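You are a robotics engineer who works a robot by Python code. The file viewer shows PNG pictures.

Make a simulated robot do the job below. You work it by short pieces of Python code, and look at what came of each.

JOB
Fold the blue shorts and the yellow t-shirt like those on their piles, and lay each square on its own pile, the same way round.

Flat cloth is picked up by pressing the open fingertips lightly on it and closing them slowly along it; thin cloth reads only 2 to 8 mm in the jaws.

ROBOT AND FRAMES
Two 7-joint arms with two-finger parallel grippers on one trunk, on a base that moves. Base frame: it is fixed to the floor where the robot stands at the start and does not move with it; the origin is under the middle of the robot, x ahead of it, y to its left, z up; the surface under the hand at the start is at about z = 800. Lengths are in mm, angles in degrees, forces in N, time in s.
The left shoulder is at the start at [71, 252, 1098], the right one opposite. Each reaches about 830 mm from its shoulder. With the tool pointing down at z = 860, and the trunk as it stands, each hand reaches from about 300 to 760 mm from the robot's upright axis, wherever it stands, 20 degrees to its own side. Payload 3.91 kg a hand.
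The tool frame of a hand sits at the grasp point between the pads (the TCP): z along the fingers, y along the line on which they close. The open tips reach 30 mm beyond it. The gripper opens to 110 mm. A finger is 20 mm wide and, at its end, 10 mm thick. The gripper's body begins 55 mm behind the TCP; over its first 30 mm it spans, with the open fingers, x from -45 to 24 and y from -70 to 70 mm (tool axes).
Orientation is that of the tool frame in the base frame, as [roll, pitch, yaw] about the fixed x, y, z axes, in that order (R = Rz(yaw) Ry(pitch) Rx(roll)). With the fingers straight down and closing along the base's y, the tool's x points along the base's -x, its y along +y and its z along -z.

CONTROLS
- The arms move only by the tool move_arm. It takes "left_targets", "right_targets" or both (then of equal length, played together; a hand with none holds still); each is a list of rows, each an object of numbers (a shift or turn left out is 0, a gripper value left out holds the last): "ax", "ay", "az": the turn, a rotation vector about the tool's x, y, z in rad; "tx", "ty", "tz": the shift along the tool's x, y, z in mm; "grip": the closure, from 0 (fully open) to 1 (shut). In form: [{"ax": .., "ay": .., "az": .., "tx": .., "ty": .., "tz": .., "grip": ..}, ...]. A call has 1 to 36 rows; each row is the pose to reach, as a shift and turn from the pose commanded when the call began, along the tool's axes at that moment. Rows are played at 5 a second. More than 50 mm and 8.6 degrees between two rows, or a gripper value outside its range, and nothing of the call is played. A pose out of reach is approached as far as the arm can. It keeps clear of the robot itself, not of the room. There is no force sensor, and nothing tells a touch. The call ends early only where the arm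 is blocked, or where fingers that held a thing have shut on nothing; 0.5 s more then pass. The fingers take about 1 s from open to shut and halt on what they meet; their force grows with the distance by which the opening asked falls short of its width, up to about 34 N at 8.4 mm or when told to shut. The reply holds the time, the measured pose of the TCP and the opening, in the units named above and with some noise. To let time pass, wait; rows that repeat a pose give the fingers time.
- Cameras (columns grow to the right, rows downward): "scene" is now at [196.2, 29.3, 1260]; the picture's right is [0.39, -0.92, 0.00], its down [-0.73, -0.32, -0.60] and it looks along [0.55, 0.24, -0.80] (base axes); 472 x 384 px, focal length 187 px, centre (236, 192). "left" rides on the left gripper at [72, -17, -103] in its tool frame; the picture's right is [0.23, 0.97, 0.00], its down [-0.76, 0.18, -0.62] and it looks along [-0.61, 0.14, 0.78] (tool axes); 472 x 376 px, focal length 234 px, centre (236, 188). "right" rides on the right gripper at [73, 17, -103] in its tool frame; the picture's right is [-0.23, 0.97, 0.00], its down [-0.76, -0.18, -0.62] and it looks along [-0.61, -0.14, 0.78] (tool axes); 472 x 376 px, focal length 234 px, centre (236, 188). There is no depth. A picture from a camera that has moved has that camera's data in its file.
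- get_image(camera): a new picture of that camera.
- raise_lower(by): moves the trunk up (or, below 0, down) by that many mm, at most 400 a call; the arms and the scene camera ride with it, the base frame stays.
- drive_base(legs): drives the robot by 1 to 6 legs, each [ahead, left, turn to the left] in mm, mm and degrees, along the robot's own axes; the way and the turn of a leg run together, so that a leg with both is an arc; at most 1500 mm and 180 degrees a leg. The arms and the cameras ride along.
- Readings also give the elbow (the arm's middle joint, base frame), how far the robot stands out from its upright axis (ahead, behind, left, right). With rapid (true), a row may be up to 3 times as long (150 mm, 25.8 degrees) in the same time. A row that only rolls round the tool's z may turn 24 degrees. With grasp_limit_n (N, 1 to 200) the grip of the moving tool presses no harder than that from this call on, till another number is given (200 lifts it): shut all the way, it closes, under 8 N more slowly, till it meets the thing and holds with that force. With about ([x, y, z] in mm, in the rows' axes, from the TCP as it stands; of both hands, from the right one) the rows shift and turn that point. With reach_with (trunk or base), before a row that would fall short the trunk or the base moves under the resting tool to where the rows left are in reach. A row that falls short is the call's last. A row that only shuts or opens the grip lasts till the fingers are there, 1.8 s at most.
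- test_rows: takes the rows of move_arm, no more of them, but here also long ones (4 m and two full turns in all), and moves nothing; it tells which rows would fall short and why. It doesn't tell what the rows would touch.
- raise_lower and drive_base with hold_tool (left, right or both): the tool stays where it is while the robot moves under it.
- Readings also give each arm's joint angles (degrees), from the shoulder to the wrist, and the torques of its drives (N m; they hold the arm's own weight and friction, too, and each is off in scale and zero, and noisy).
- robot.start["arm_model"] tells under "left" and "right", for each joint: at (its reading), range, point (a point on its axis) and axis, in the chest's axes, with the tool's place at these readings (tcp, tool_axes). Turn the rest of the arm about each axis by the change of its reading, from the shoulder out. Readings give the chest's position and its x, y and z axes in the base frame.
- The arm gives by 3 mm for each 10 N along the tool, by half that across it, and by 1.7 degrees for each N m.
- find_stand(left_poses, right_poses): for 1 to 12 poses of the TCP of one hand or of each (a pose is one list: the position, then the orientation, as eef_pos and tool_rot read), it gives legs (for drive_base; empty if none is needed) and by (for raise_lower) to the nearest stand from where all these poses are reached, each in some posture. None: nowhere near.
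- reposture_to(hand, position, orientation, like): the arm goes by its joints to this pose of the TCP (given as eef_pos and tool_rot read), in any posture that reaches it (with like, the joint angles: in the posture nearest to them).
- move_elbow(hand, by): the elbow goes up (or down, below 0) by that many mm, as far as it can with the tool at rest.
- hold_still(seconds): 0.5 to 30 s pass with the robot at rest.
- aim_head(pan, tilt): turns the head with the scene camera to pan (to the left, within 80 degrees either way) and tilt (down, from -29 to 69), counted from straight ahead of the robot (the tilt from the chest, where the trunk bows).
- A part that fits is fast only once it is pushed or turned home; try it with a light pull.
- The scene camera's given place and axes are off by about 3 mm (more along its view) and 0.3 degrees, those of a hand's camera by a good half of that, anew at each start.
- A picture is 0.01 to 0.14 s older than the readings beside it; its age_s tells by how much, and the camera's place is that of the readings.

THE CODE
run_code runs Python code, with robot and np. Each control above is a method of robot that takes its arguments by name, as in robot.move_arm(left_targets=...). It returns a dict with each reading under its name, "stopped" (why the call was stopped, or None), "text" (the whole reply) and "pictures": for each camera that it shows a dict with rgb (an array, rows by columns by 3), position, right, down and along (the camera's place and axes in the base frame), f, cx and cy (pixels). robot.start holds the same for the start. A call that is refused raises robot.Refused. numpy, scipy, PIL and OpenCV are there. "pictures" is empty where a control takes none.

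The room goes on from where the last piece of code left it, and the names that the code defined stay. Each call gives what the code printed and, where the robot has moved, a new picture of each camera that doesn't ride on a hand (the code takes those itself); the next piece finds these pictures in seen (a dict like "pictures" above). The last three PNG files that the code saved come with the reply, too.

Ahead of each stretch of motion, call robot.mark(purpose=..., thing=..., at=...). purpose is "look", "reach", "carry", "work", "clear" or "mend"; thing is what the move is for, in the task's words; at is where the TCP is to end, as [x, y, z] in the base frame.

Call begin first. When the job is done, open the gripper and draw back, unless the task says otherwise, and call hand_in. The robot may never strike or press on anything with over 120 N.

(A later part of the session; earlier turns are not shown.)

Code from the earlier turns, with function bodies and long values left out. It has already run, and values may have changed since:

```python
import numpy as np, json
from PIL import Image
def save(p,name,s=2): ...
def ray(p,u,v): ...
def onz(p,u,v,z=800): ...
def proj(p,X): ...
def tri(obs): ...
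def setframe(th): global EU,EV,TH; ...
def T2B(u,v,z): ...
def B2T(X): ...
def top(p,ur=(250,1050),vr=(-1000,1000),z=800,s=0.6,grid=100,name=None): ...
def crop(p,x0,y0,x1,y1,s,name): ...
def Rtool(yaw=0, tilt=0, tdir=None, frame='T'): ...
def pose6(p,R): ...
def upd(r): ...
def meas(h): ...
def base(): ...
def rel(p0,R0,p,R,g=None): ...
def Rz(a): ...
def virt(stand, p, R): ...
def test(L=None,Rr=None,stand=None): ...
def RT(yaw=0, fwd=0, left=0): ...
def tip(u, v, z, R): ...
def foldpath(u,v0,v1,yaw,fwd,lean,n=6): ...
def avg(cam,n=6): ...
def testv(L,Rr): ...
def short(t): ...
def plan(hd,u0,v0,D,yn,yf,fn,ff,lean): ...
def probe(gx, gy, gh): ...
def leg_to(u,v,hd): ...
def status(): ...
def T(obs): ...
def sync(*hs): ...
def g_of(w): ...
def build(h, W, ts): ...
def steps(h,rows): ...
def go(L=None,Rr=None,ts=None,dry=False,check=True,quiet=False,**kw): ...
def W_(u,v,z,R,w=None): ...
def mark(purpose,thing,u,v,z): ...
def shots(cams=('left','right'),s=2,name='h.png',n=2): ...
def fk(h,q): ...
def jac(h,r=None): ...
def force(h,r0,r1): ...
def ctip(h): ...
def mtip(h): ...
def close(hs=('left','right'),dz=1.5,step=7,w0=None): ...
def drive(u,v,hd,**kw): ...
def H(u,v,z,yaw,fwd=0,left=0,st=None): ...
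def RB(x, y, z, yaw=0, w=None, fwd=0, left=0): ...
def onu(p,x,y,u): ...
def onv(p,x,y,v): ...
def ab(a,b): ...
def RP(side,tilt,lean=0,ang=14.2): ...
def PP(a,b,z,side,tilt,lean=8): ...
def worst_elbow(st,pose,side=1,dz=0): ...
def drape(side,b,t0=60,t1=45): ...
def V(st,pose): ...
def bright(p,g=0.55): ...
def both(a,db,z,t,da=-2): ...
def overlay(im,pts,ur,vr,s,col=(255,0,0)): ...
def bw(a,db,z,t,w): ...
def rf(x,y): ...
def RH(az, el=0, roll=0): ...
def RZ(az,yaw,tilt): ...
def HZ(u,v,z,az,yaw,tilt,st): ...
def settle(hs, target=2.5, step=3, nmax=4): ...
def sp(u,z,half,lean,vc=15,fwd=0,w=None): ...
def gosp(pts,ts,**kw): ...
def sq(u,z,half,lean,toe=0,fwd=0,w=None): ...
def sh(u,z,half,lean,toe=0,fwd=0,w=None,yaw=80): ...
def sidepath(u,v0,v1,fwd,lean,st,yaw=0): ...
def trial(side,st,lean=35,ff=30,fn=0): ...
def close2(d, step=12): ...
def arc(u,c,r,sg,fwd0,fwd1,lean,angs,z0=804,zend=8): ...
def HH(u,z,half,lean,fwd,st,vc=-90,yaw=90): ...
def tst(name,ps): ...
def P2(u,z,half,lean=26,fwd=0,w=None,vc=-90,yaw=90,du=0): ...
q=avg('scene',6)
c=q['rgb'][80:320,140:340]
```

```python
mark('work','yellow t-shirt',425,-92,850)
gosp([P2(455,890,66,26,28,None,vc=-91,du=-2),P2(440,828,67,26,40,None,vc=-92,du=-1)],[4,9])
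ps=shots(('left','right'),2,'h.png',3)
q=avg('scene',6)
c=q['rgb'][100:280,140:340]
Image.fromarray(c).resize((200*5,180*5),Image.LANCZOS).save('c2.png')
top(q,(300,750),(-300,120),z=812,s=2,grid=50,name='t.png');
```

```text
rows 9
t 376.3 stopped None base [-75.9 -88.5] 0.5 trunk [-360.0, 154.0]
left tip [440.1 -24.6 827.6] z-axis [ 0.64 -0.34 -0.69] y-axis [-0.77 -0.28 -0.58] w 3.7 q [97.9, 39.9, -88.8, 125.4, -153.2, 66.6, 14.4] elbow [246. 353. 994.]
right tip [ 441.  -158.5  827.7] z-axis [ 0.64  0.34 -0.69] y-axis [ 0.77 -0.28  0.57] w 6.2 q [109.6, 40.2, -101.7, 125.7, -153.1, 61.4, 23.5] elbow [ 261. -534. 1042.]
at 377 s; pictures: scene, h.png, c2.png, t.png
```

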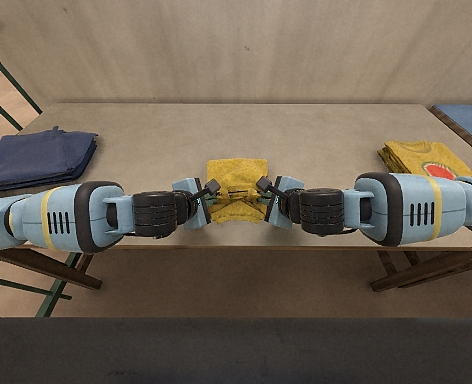

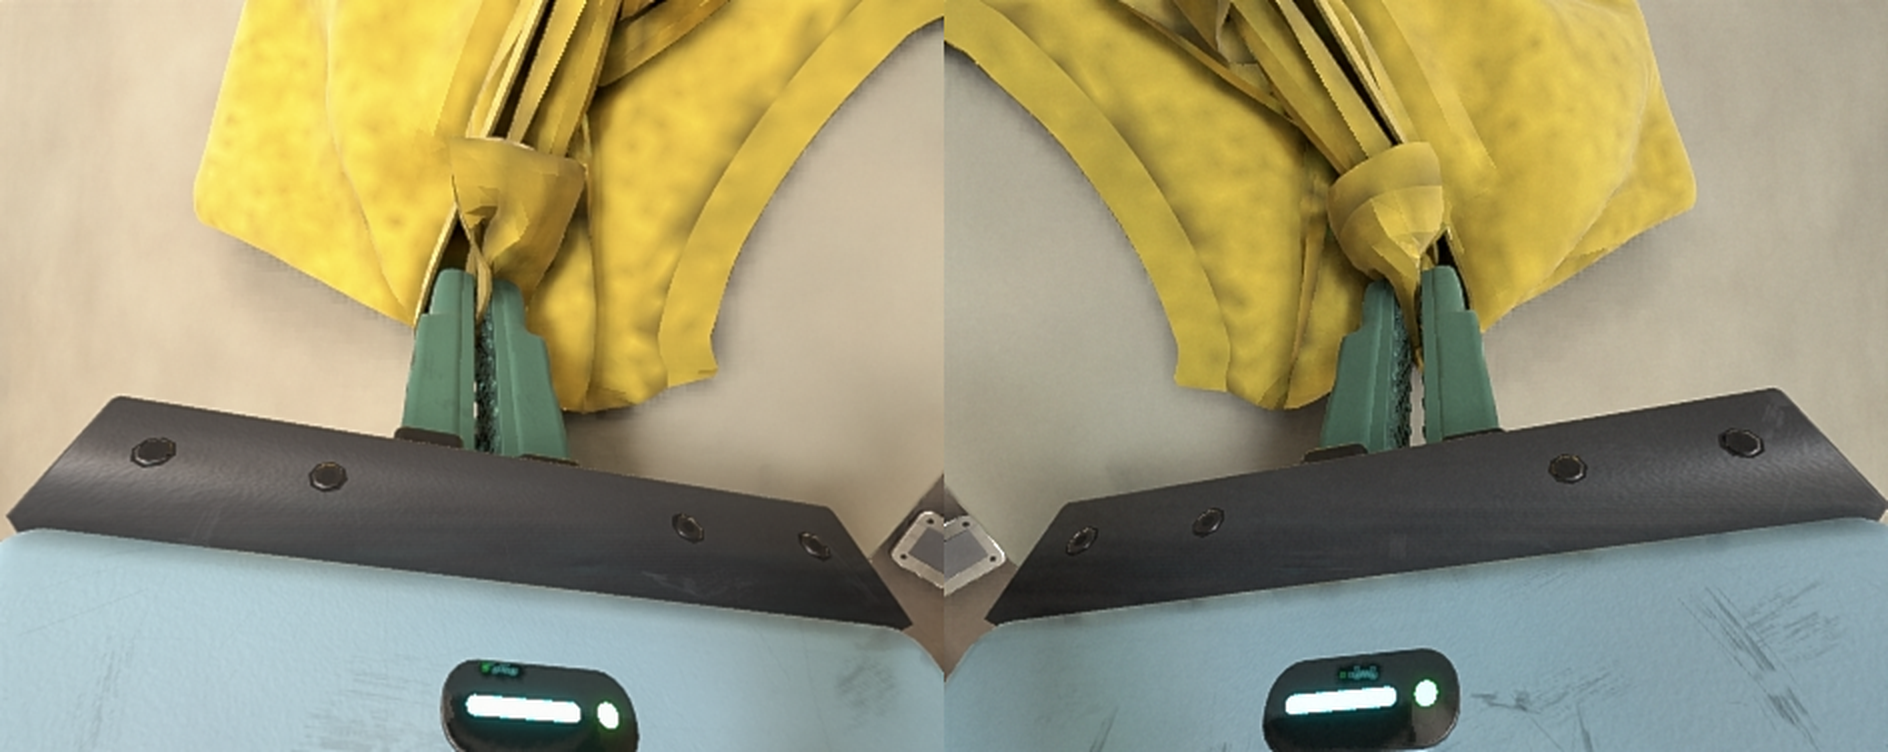

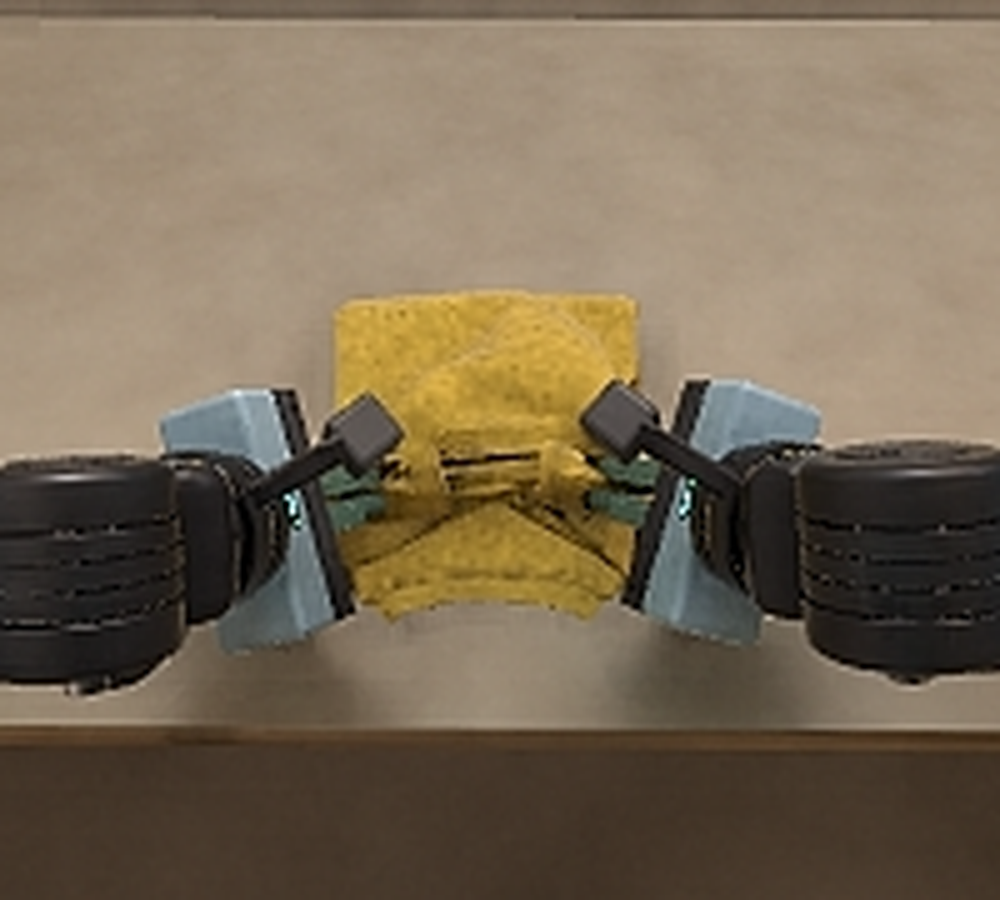

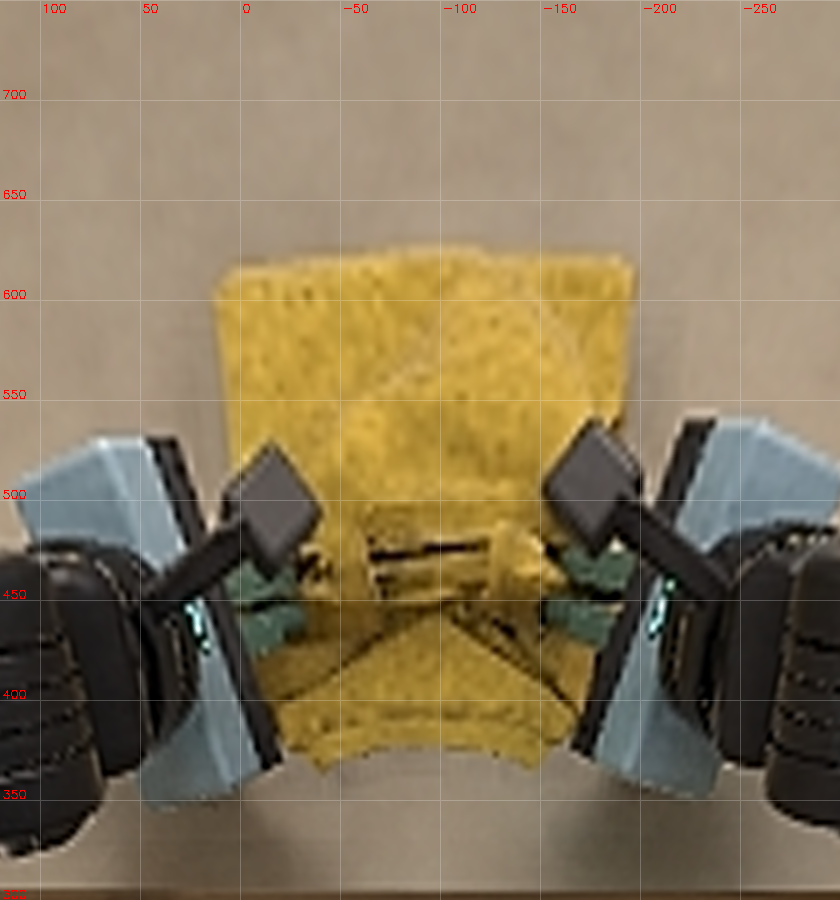

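```python
mark('clear','yellow t-shirt',375,-92,880)
gosp([P2(432,826,67,26,40,None,vc=-92),P2(422,829,67,26,38,22,vc=-92),P2(392,832,69,26,28,26,vc=-92),P2(375,856,74,26,12,40,vc=-92)],[1,4,7,11])
ps=shots(('left','right'),2,'h.png',4); L27,R24=ps
q=avg('scene',6); S54=q
c=q['rgb'][100:280,140:340]
Image.fromarray(c).resize((200*5,180*5),Image.LANCZOS).save('c2.png')
a=[top(q,(330,660),(-230,50),z=812,s=2.2,grid=50) for q in (L27,S54,R24)]
Image.fromarray(np.hstack(a)).save('t.png')
```

```text
rows 11
t 379.9 stopped None base [-75.9 -88.5] 0.5 trunk [-360.0, 154.0]
left tip [375.6 -17.8 856. ] z-axis [ 0.21 -0.43 -0.88] y-axis [-0.98 -0.09 -0.19] w 39.8 q [107.9, 44.2, -85.2, 124.5, -107.3, 64.5, -6.2] elbow [ 246.  373. 1044.]
right tip [ 375.2 -166.1  856.1] z-axis [ 0.21  0.43 -0.88] y-axis [ 0.98 -0.09  0.19] w 39.6 q [122.3, 44.7, -101.7, 125.2, -104.4, 53.8, -2.5] elbow [ 251. -555. 1101.]
at 380 s; pictures: scene, h.png, c2.png, t.png
```

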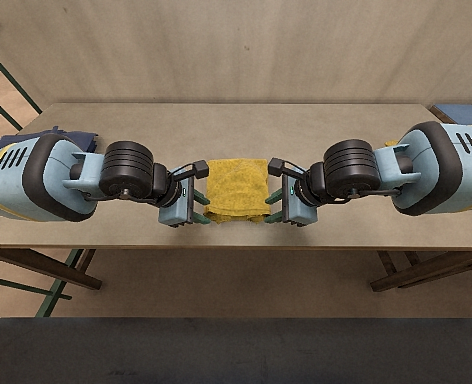

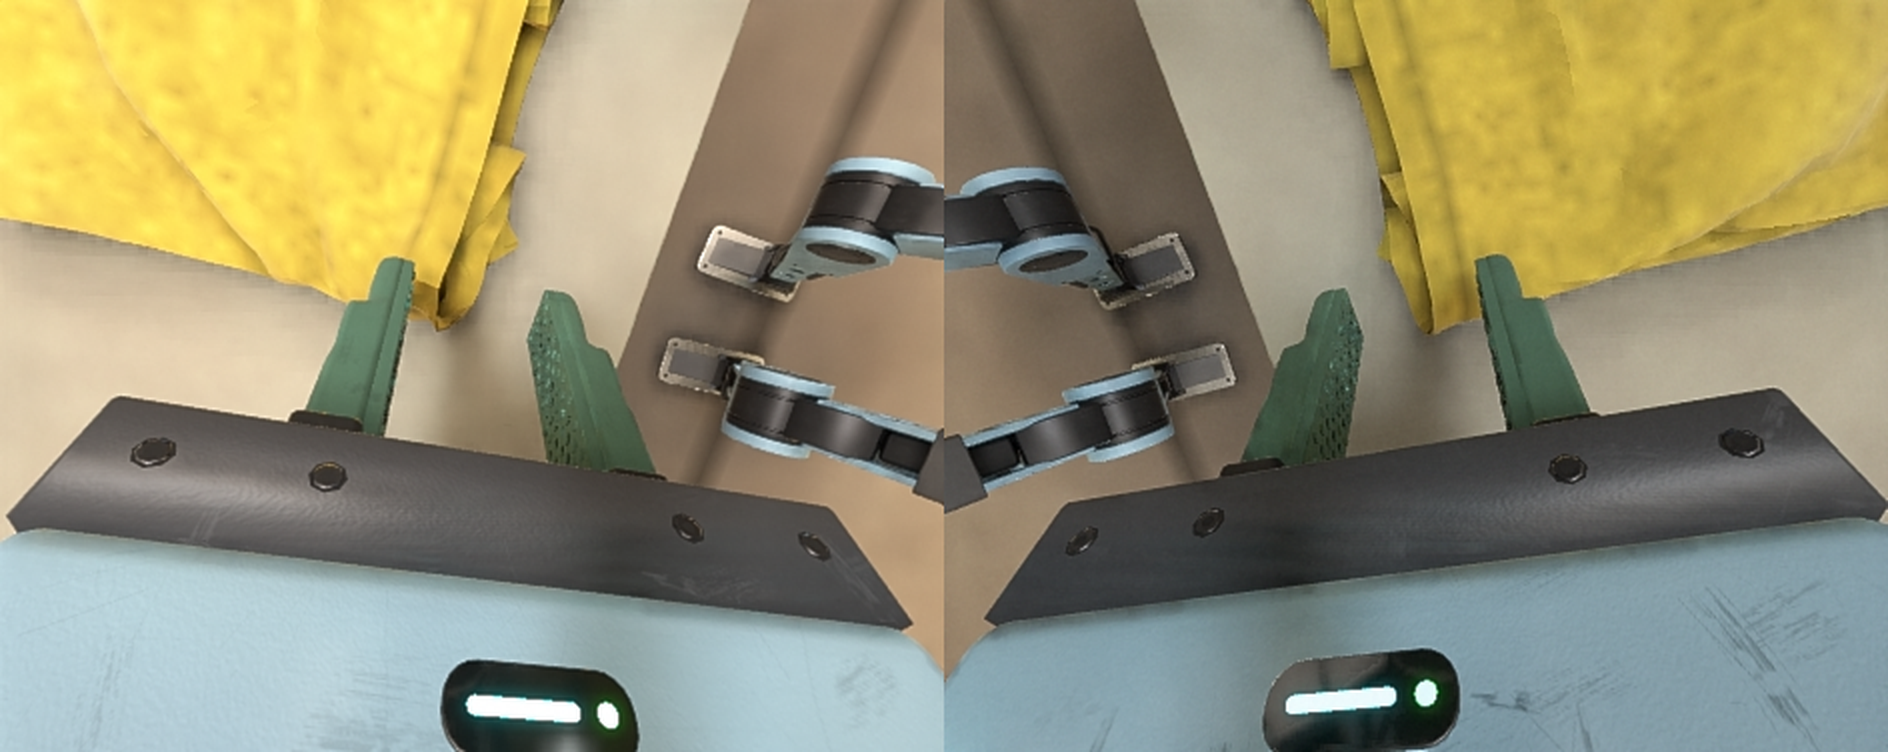

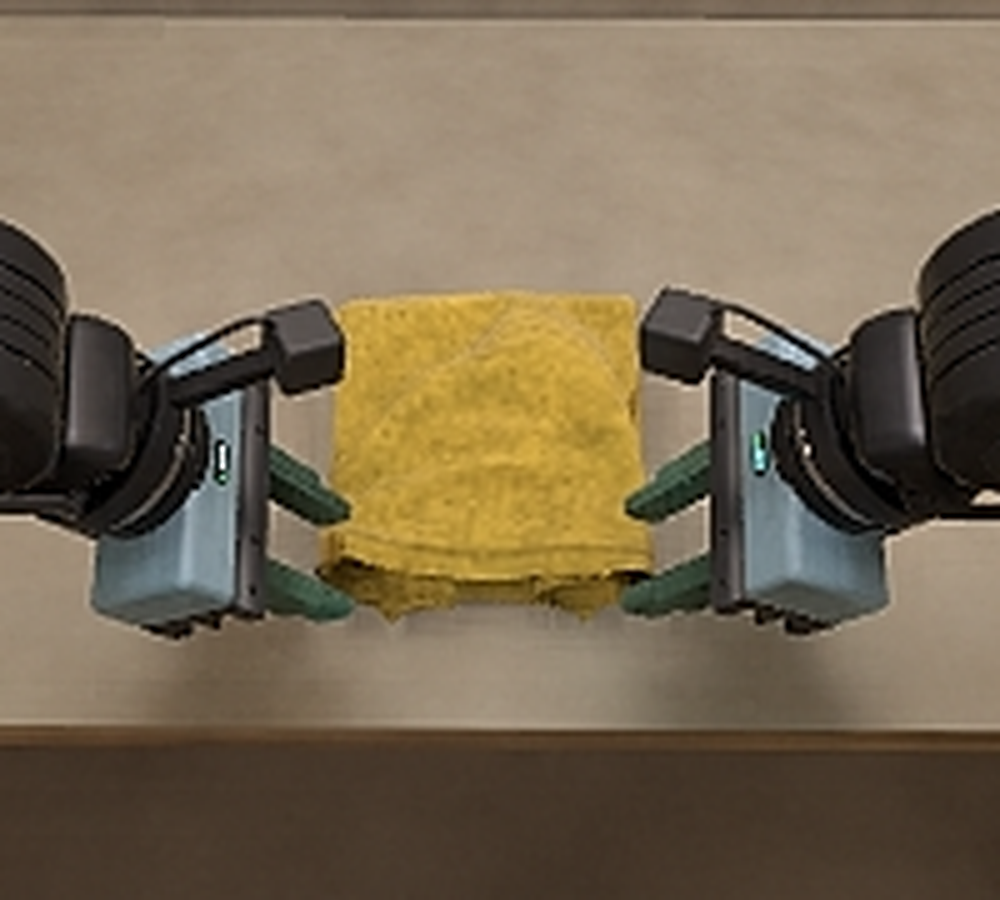

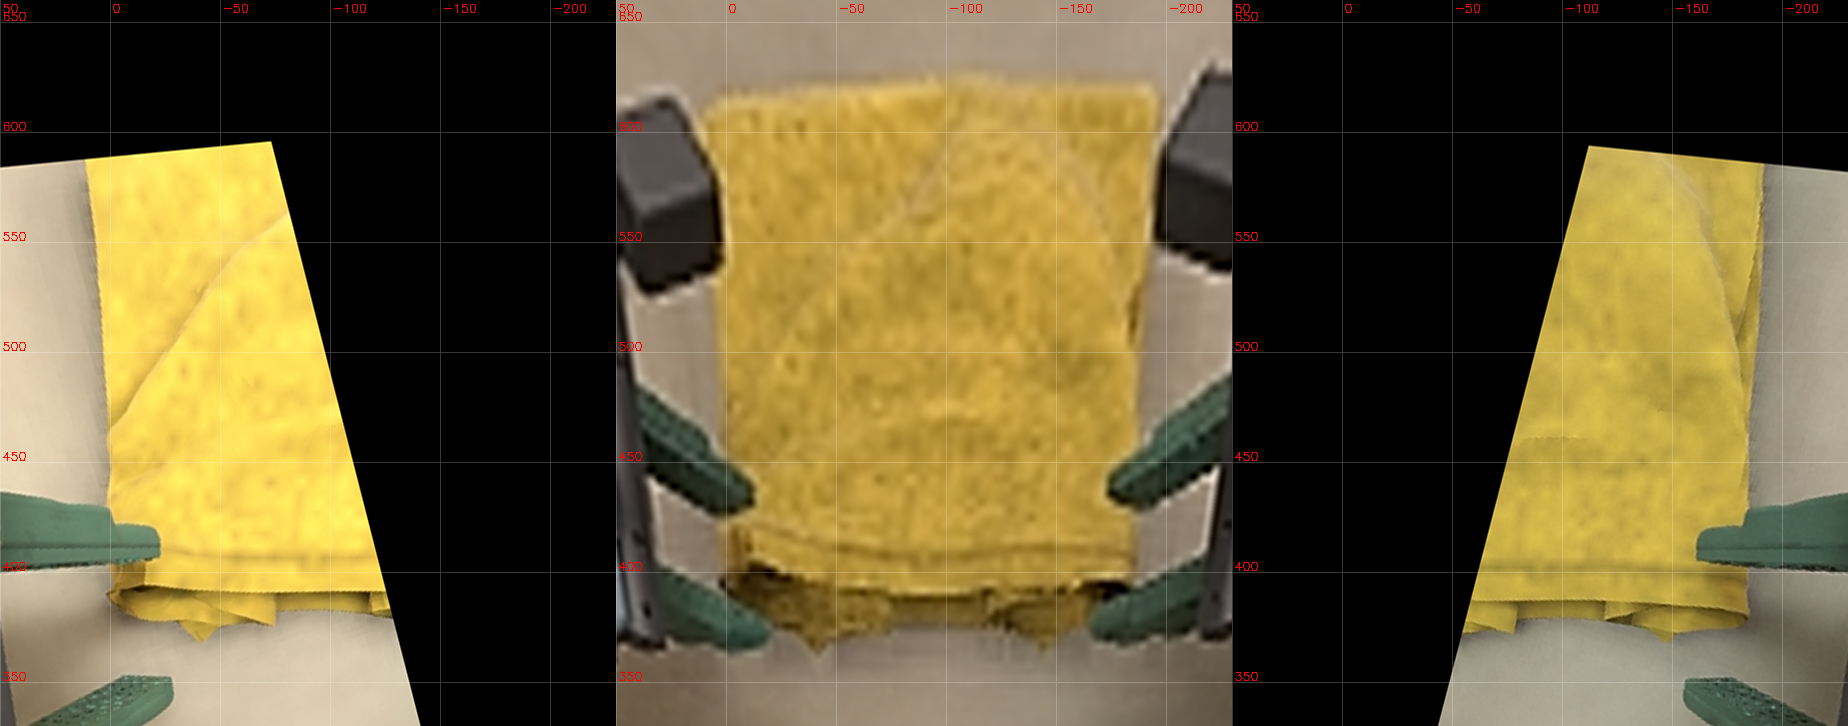

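```python
for lean in (14,17,20,23):
    tst(f'lean {lean}',[HH(398,845,61,lean,7,None,-91.5),HH(398,810,61,lean,7,None,-91.5),HH(428,808,61,lean,20,None,-91.5),HH(450,900,61,lean,10,None,-91.5),HH(480,1140,61,lean,0,None,-91.5)])
    st=(110,-580,0)
    tst(f'  pile',[HH(470,1140,61,lean,0,st,-696),HH(450,1085,61,lean,0,st,-696),HH(540,990,61,lean,-15,st,-696),HH(620,885,61,lean,-38,st,-696),HH(660,905,63,lean,-35,st,-696),HH(670,960,100,lean,-15,st,-696)])
```

```text
lean 14 : every row is in reach
  pile : left hand would fall short: row 1, 5 (row 1: the arm would meet the robot's body; short by 10.0 mm and 1.0 degrees
lean 17 : every row is in reach
  pile : left hand would fall short: row 1, 5 (row 1: the arm would meet the robot's body; short by 7.0 mm and 0.0 degrees
lean 20 : every row is in reach
  pile : left hand would fall short: row 1, 5 (row 1: the arm would meet the robot's body; short by 4.0 mm and 0.0 degrees
lean 23 : every row is in reach
  pile : left hand would fall short: row 5 (row 5: the arm is stretched; short by 12.0 mm and 1.0 degrees
at 380 s; pictures: scene
```

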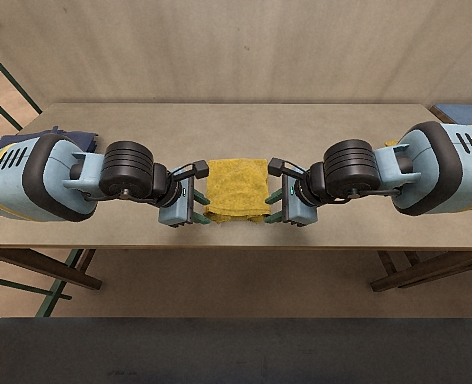

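```python
mark('reach','yellow t-shirt',395,-91,835)
VP=-91.5
gosp([P2(398,845,63,20,8,73,vc=VP),P2(398,816,61,19,7,73,vc=VP)],[3,6],quiet=True)
go([W_(398,VP+61,811,RT(90,7,-19))],[W_(398,VP-61,808,RT(-90,7,19))],[1],quiet=True)
settle(('left','right'),target=3.0)
status()
ps=shots(('left','right'),2,'h.png',4)
q=avg('scene',6)
c=q['rgb'][140:260,170:305]
Image.fromarray(c).resize((135*8,120*8),Image.LANCZOS).save('c2.png')
```

```text
{'left': (np.float64(811.0), np.float64(-0.2)), 'right': (np.float64(808.0), np.float64(-0.1))}
{'left': (np.float64(808.0), np.float64(2.4)), 'right': (np.float64(805.0), np.float64(1.7))}
{'left': (np.float64(808.0), np.float64(2.4)), 'right': (np.float64(803.4), np.float64(3.2))}
t 383.5 stopped None base [-75.9 -88.5] 0.5 trunk [-360.0, 154.0]
left tip [399.2 -29.3 810.4] z-axis [ 0.12 -0.32 -0.94] y-axis [-0.99 -0.04 -0.12] w 72.7 q [107.7, 35.9, -89.4, 112.2, -104.4, 67.5, -11.9] elbow [ 272.  333. 1035.]
right tip [ 398.5 -152.2  806.7] z-axis [ 0.13  0.32 -0.94] y-axis [ 0.99 -0.04  0.12] w 73.4 q [119.9, 35.1, -104.7, 112.8, -100.1, 56.5, -8.5] elbow [ 283. -509. 1088.]
at 384 s; pictures: scene, h.png, c2.png
```

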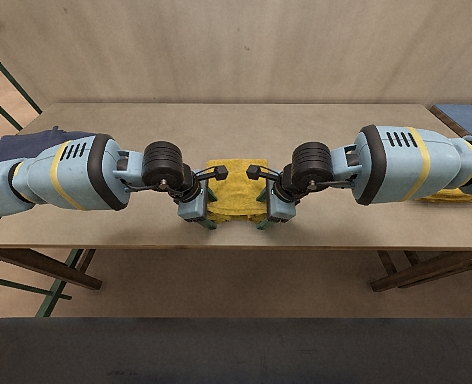

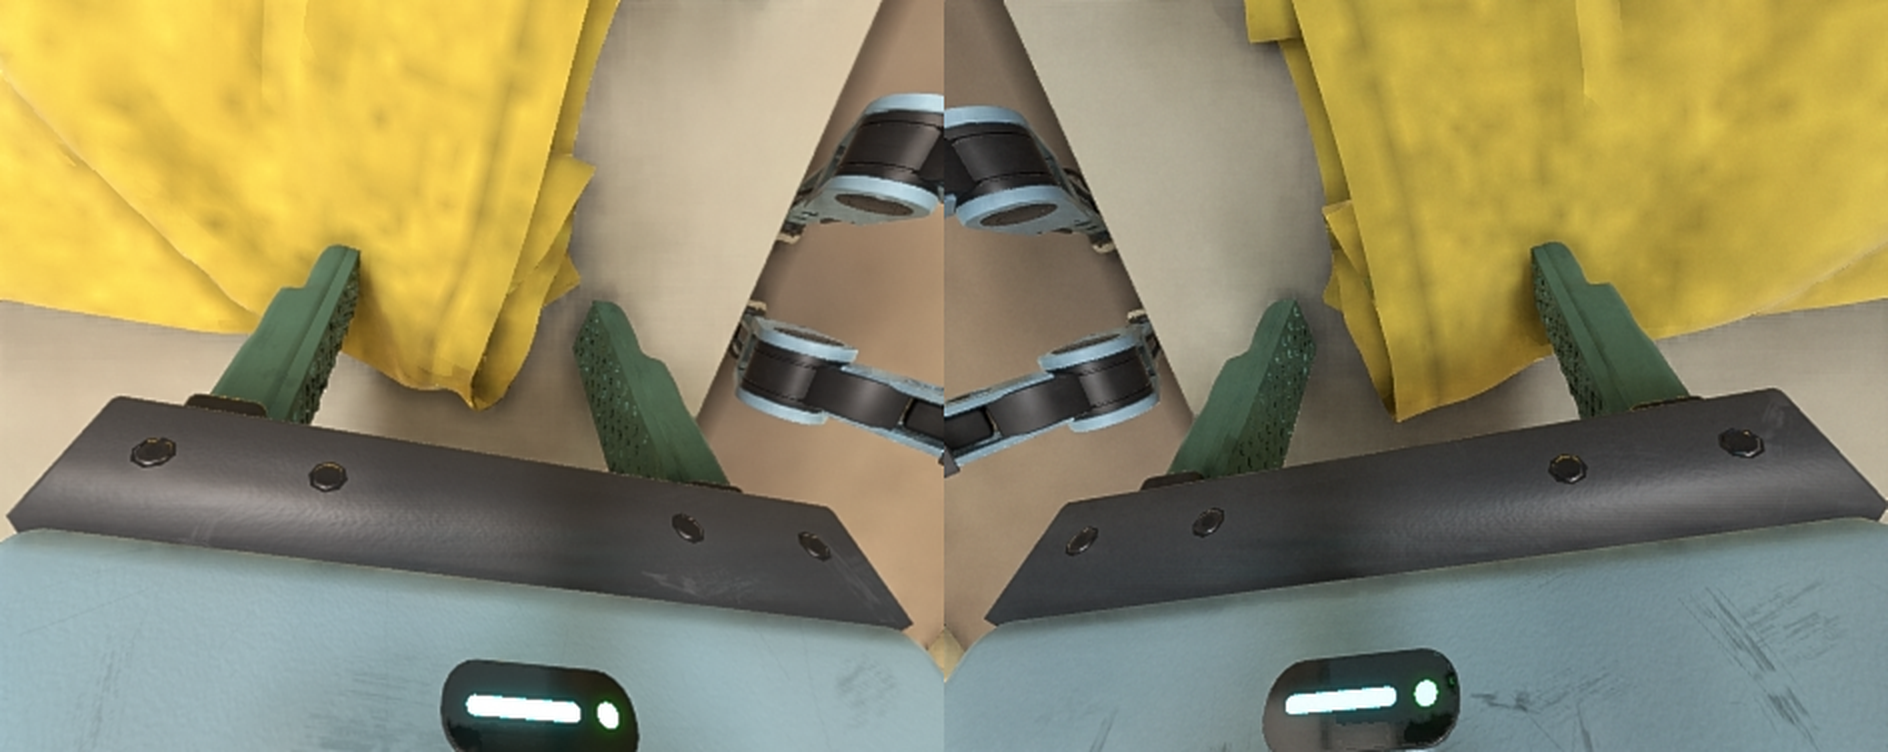

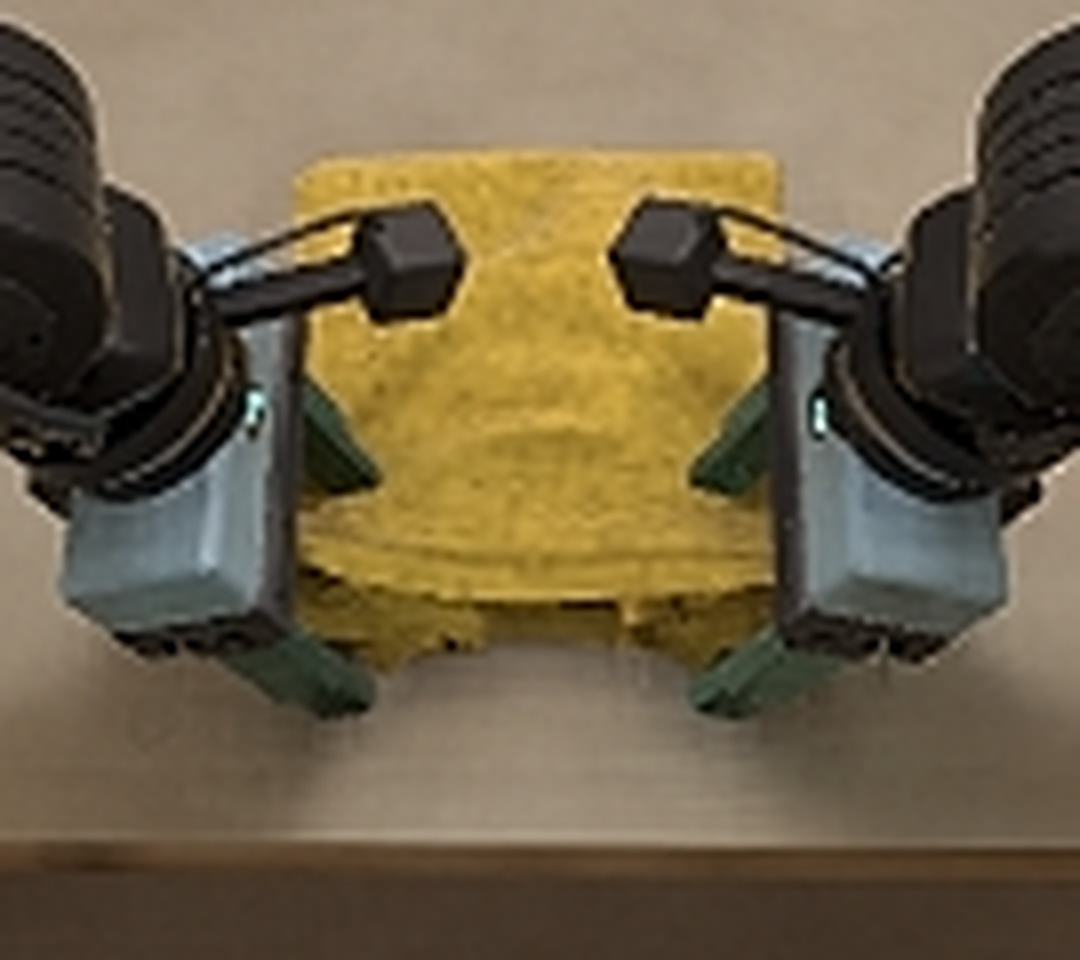

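```python
def scoop(ws,taus,ufar=434.2,zn={'left':803.5,'right':799.6},half=61,lean=19):
    W={'left':[],'right':[]}
    for w,t in zip(ws,taus):
        for h,s in (('left',1),('right',-1)):
            R=RT(90*s,t,-lean*s); y=B2T(R[:,1])*(-s)   # toward the far finger
            wk=max(w,10)
            W[h].append(W_(ufar-wk/2*y[0],VP+s*half,zn[h]+wk/2*y[2]+3*np.sin(np.radians(t-7)),R,w))
    return W
W=scoop([66,59,52,45,38,32],[7,7.1,7.6,8.5,9.7,11.2])
mark('reach','yellow t-shirt',410,-91,832)
go(W['left'],W['right'],[1,2,3,4,5,6],check=False)
print({h:(mtip(h)-ctip(h)).round(1) for h in ('left','right')})
ps=shots(('left','right'),2,'h.png',4)
q=avg('scene',6)
c=q['rgb'][140:260,170:305]
Image.fromarray(c).resize((135*8,120*8),Image.LANCZOS).save('c2.png')
```

```text
rows 6
t 385.2 stopped None base [-75.9 -88.5] 0.5 trunk [-360.0, 154.0]
left tip [417.8 -30.2 809.7] z-axis [ 0.19 -0.33 -0.93] y-axis [-0.98 -0.06 -0.18] w 32.0 q [107.3, 35.5, -89.5, 111.2, -108.8, 66.1, -11.0] elbow [ 273.  332. 1033.]
right tip [ 418.4 -152.1  806.3] z-axis [ 0.19  0.32 -0.93] y-axis [ 0.98 -0.06  0.18] w 30.8 q [119.5, 34.8, -104.7, 111.4, -104.2, 55.4, -7.4] elbow [ 284. -507. 1086.]
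{'left': array([-0.7,  0.3,  3.1]), 'right': array([-0.1,  0.4,  3.6])}
at 385 s; pictures: scene, h.png, c2.png
```

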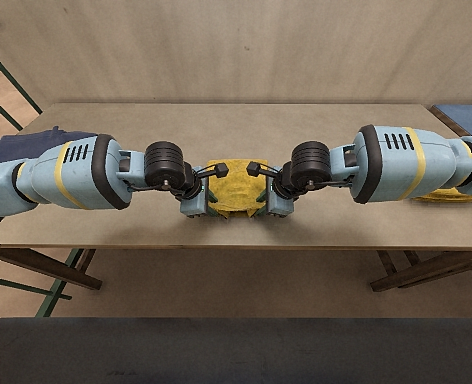

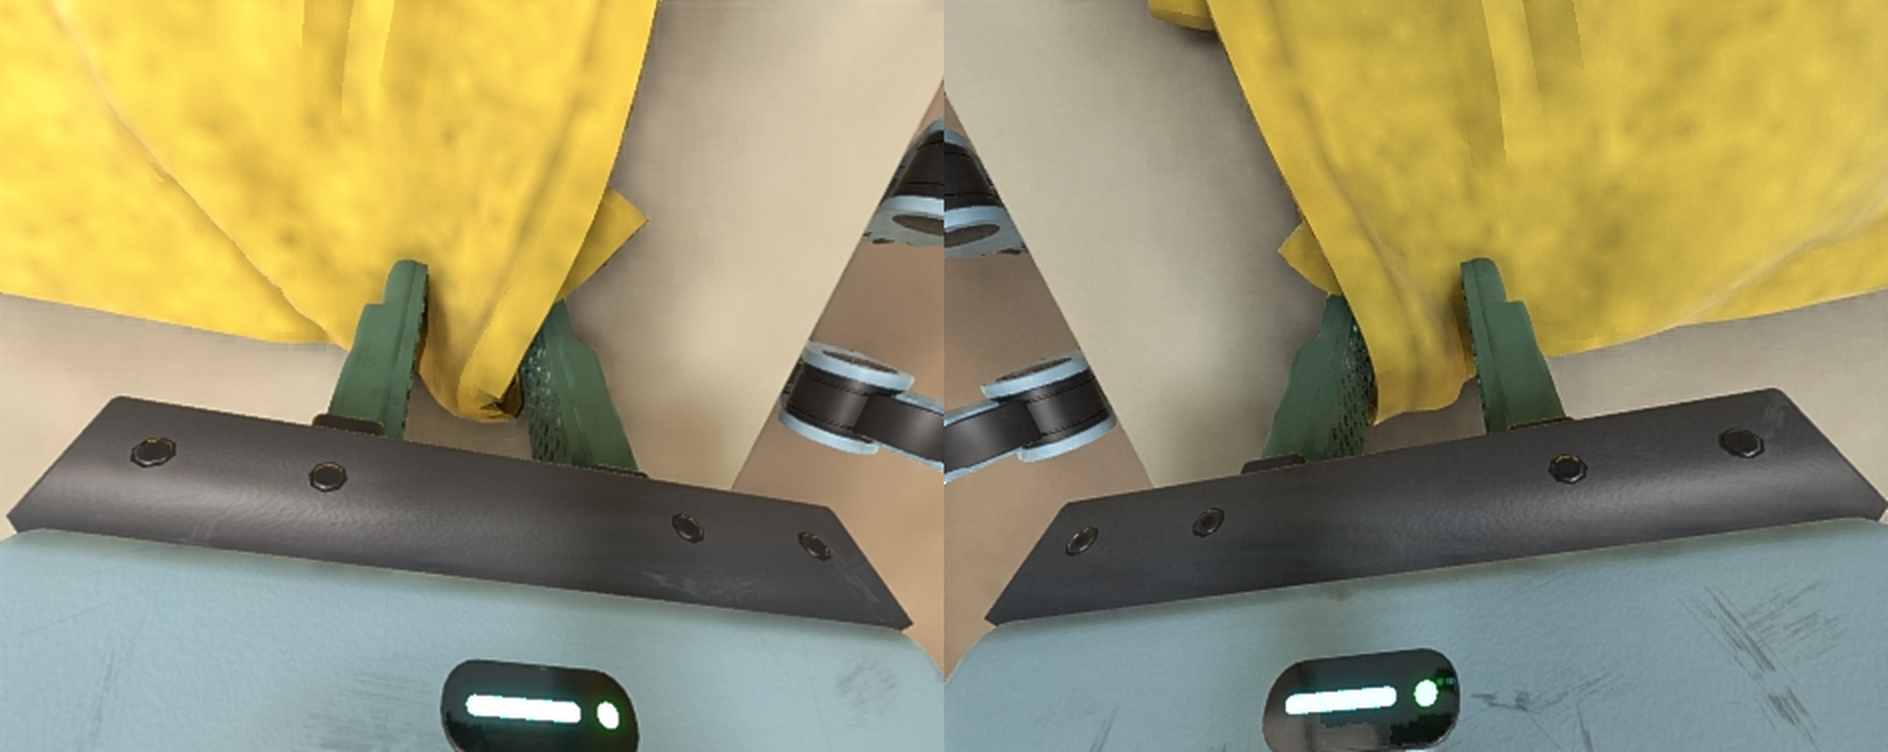

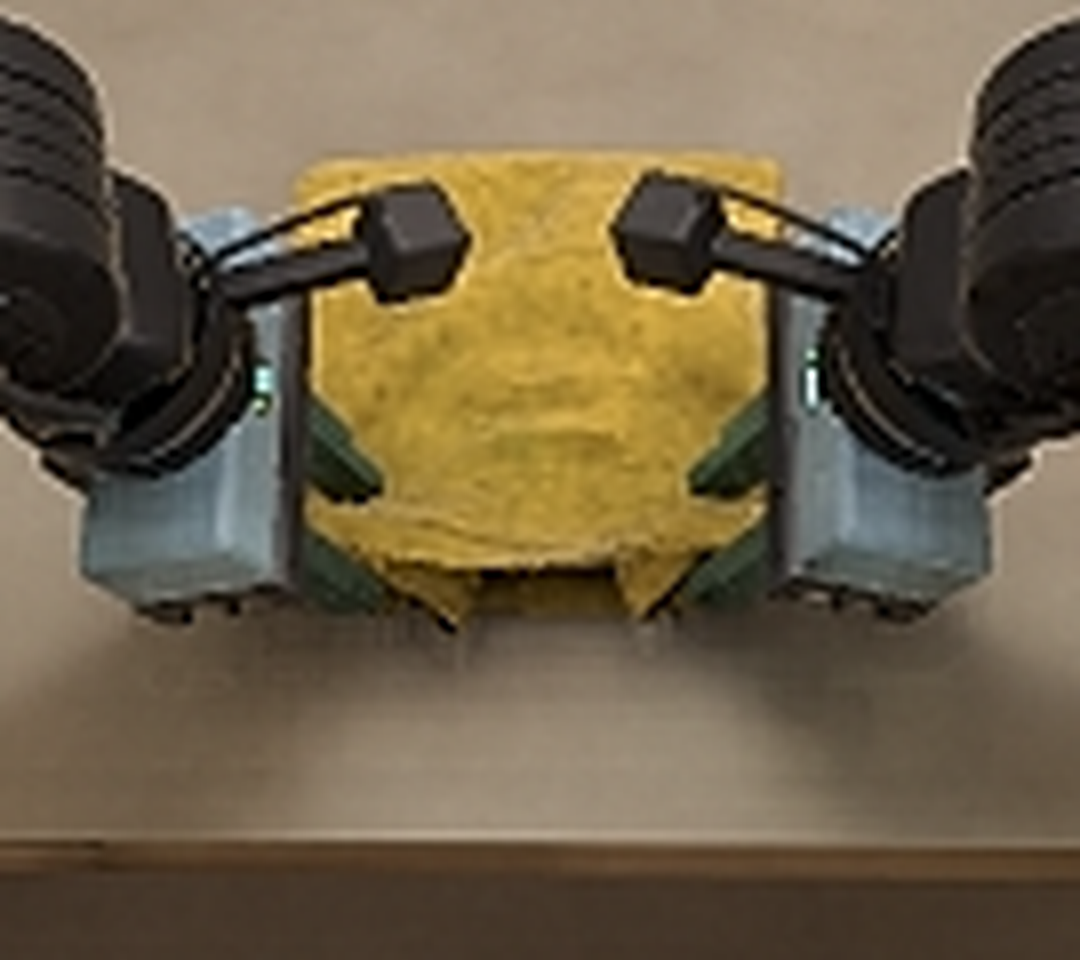

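```python
W=scoop([26,20,14,0,0],[12.5,14,15,15,15],ufar=433)
go(W['left'],W['right'],[1,2,3,4,5],check=False)
mark('carry','yellow t-shirt',445,-91,890)
gosp([P2(432,830,61,19,15,None,vc=VP),P2(445,868,61,19,14,None,vc=VP)],[3,6])
ps=shots(('left','right'),2,'h.png',4)
q=avg('scene',6)
c=q['rgb'][130:250,170:305]
Image.fromarray(c).resize((135*8,120*8),Image.LANCZOS).save('c2.png')
```

```text
rows 5
t 387.2 stopped None base [-75.9 -88.5] 0.5 trunk [-360.0, 154.0]
left tip [428.  -30.5 810.2] z-axis [ 0.27 -0.32 -0.91] y-axis [-0.96 -0.09 -0.25] w 9.7 q [106.9, 35.6, -89.8, 112.3, -114.5, 65.3, -7.8] elbow [ 272.  332. 1031.]
right tip [ 427.9 -152.1  807.6] z-axis [ 0.27  0.32 -0.91] y-axis [ 0.96 -0.09  0.26] w 10.6 q [119.1, 34.9, -104.9, 112.6, -110.9, 55.1, -2.7] elbow [ 283. -508. 1084.]
rows 6
t 389.7 stopped None base [-75.9 -88.5] 0.5 trunk [-360.0, 154.0]
left tip [445.7 -30.1 866.9] z-axis [ 0.24 -0.32 -0.92] y-axis [-0.97 -0.08 -0.23] w 7.1 q [113.2, 34.7, -86.5, 109.4, -104.4, 69.6, -12.0] elbow [ 280.  328. 1063.]
right tip [ 446.2 -152.9  867.8] z-axis [ 0.24  0.32 -0.92] y-axis [ 0.97 -0.08  0.23] w 8.5 q [125.8, 34.8, -101.6, 109.7, -98.0, 58.9, -9.9] elbow [ 283. -507. 1119.]
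at 390 s; pictures: scene, h.png, c2.png
```

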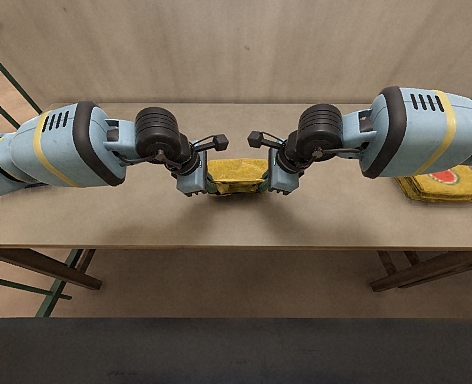

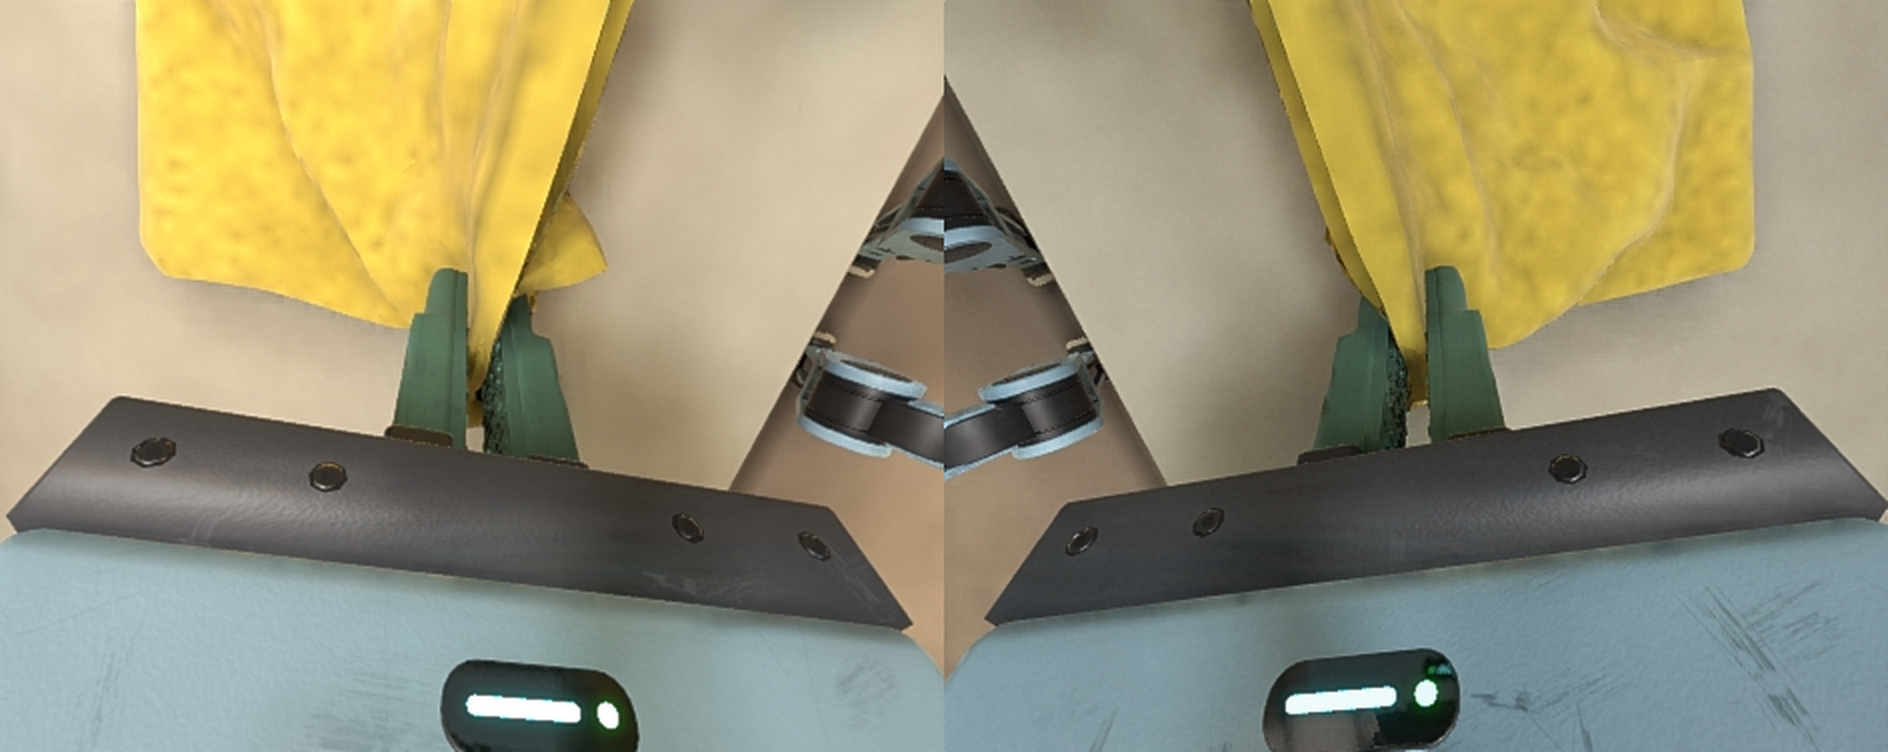

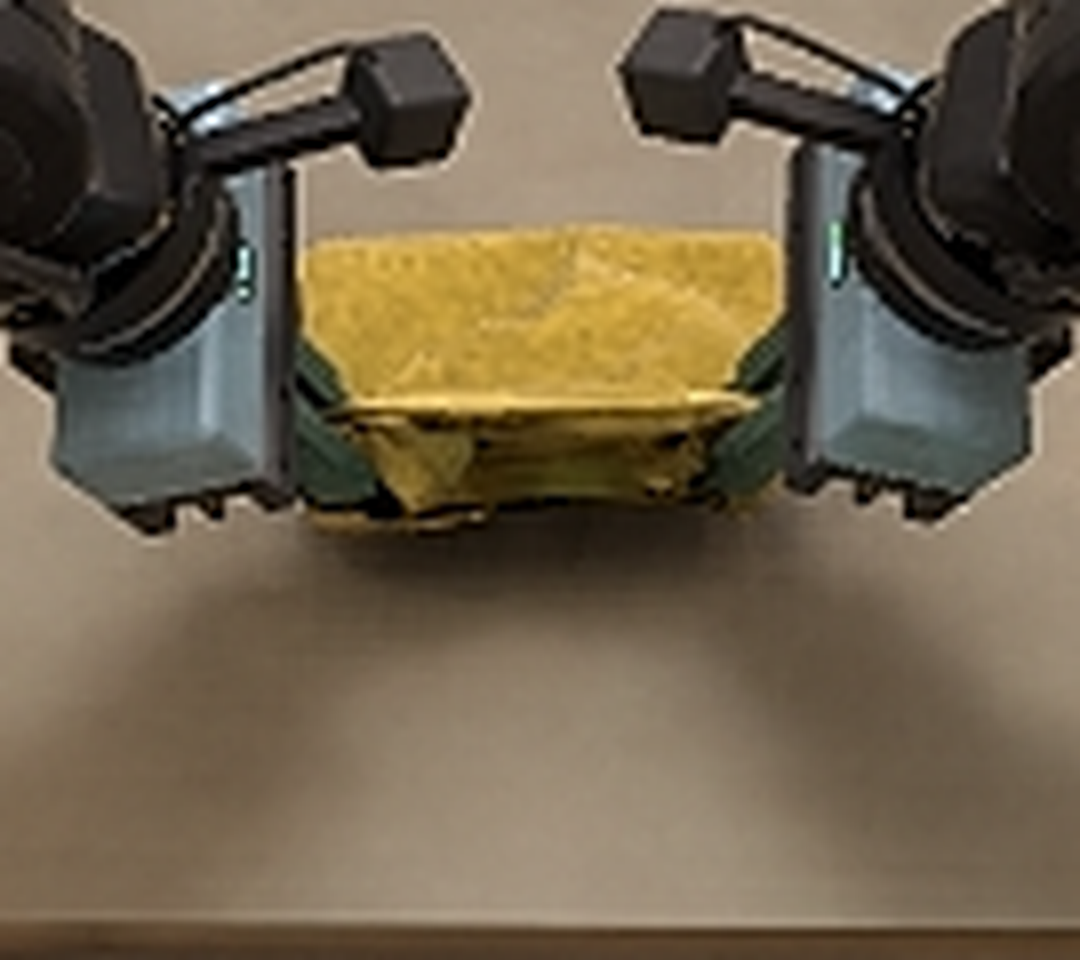

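```python
mark('carry','yellow t-shirt',520,-91,1000)
gosp([P2(480,925,61,19,14,None,vc=VP),P2(530,972,61,19,10,None,vc=VP)],[4,8])
ps=shots(('left','right'),2,'h.png',4)
q=avg('scene',8)
c=q['rgb'][80:210,160:315]
Image.fromarray(c).resize((155*8,130*8),Image.LANCZOS).save('c2.png')
```

```text
rows 8
t 392.0 stopped None base [-75.9 -88.5] 0.5 trunk [-360.0, 154.0]
left tip [531.  -30.1 971.2] z-axis [ 0.17 -0.32 -0.93] y-axis [-0.99 -0.06 -0.16] w 7.1 q [122.6, 25.2, -80.0, 82.3, -87.4, 79.9, -31.0] elbow [ 305.  278. 1115.]
right tip [ 530.6 -152.5  971.2] z-axis [ 0.18  0.32 -0.93] y-axis [ 0.98 -0.06  0.17] w 8.5 q [131.7, 26.6, -93.9, 83.2, -78.0, 71.1, -31.9] elbow [ 298. -464. 1157.]
at 393 s; pictures: scene, h.png, c2.png
```

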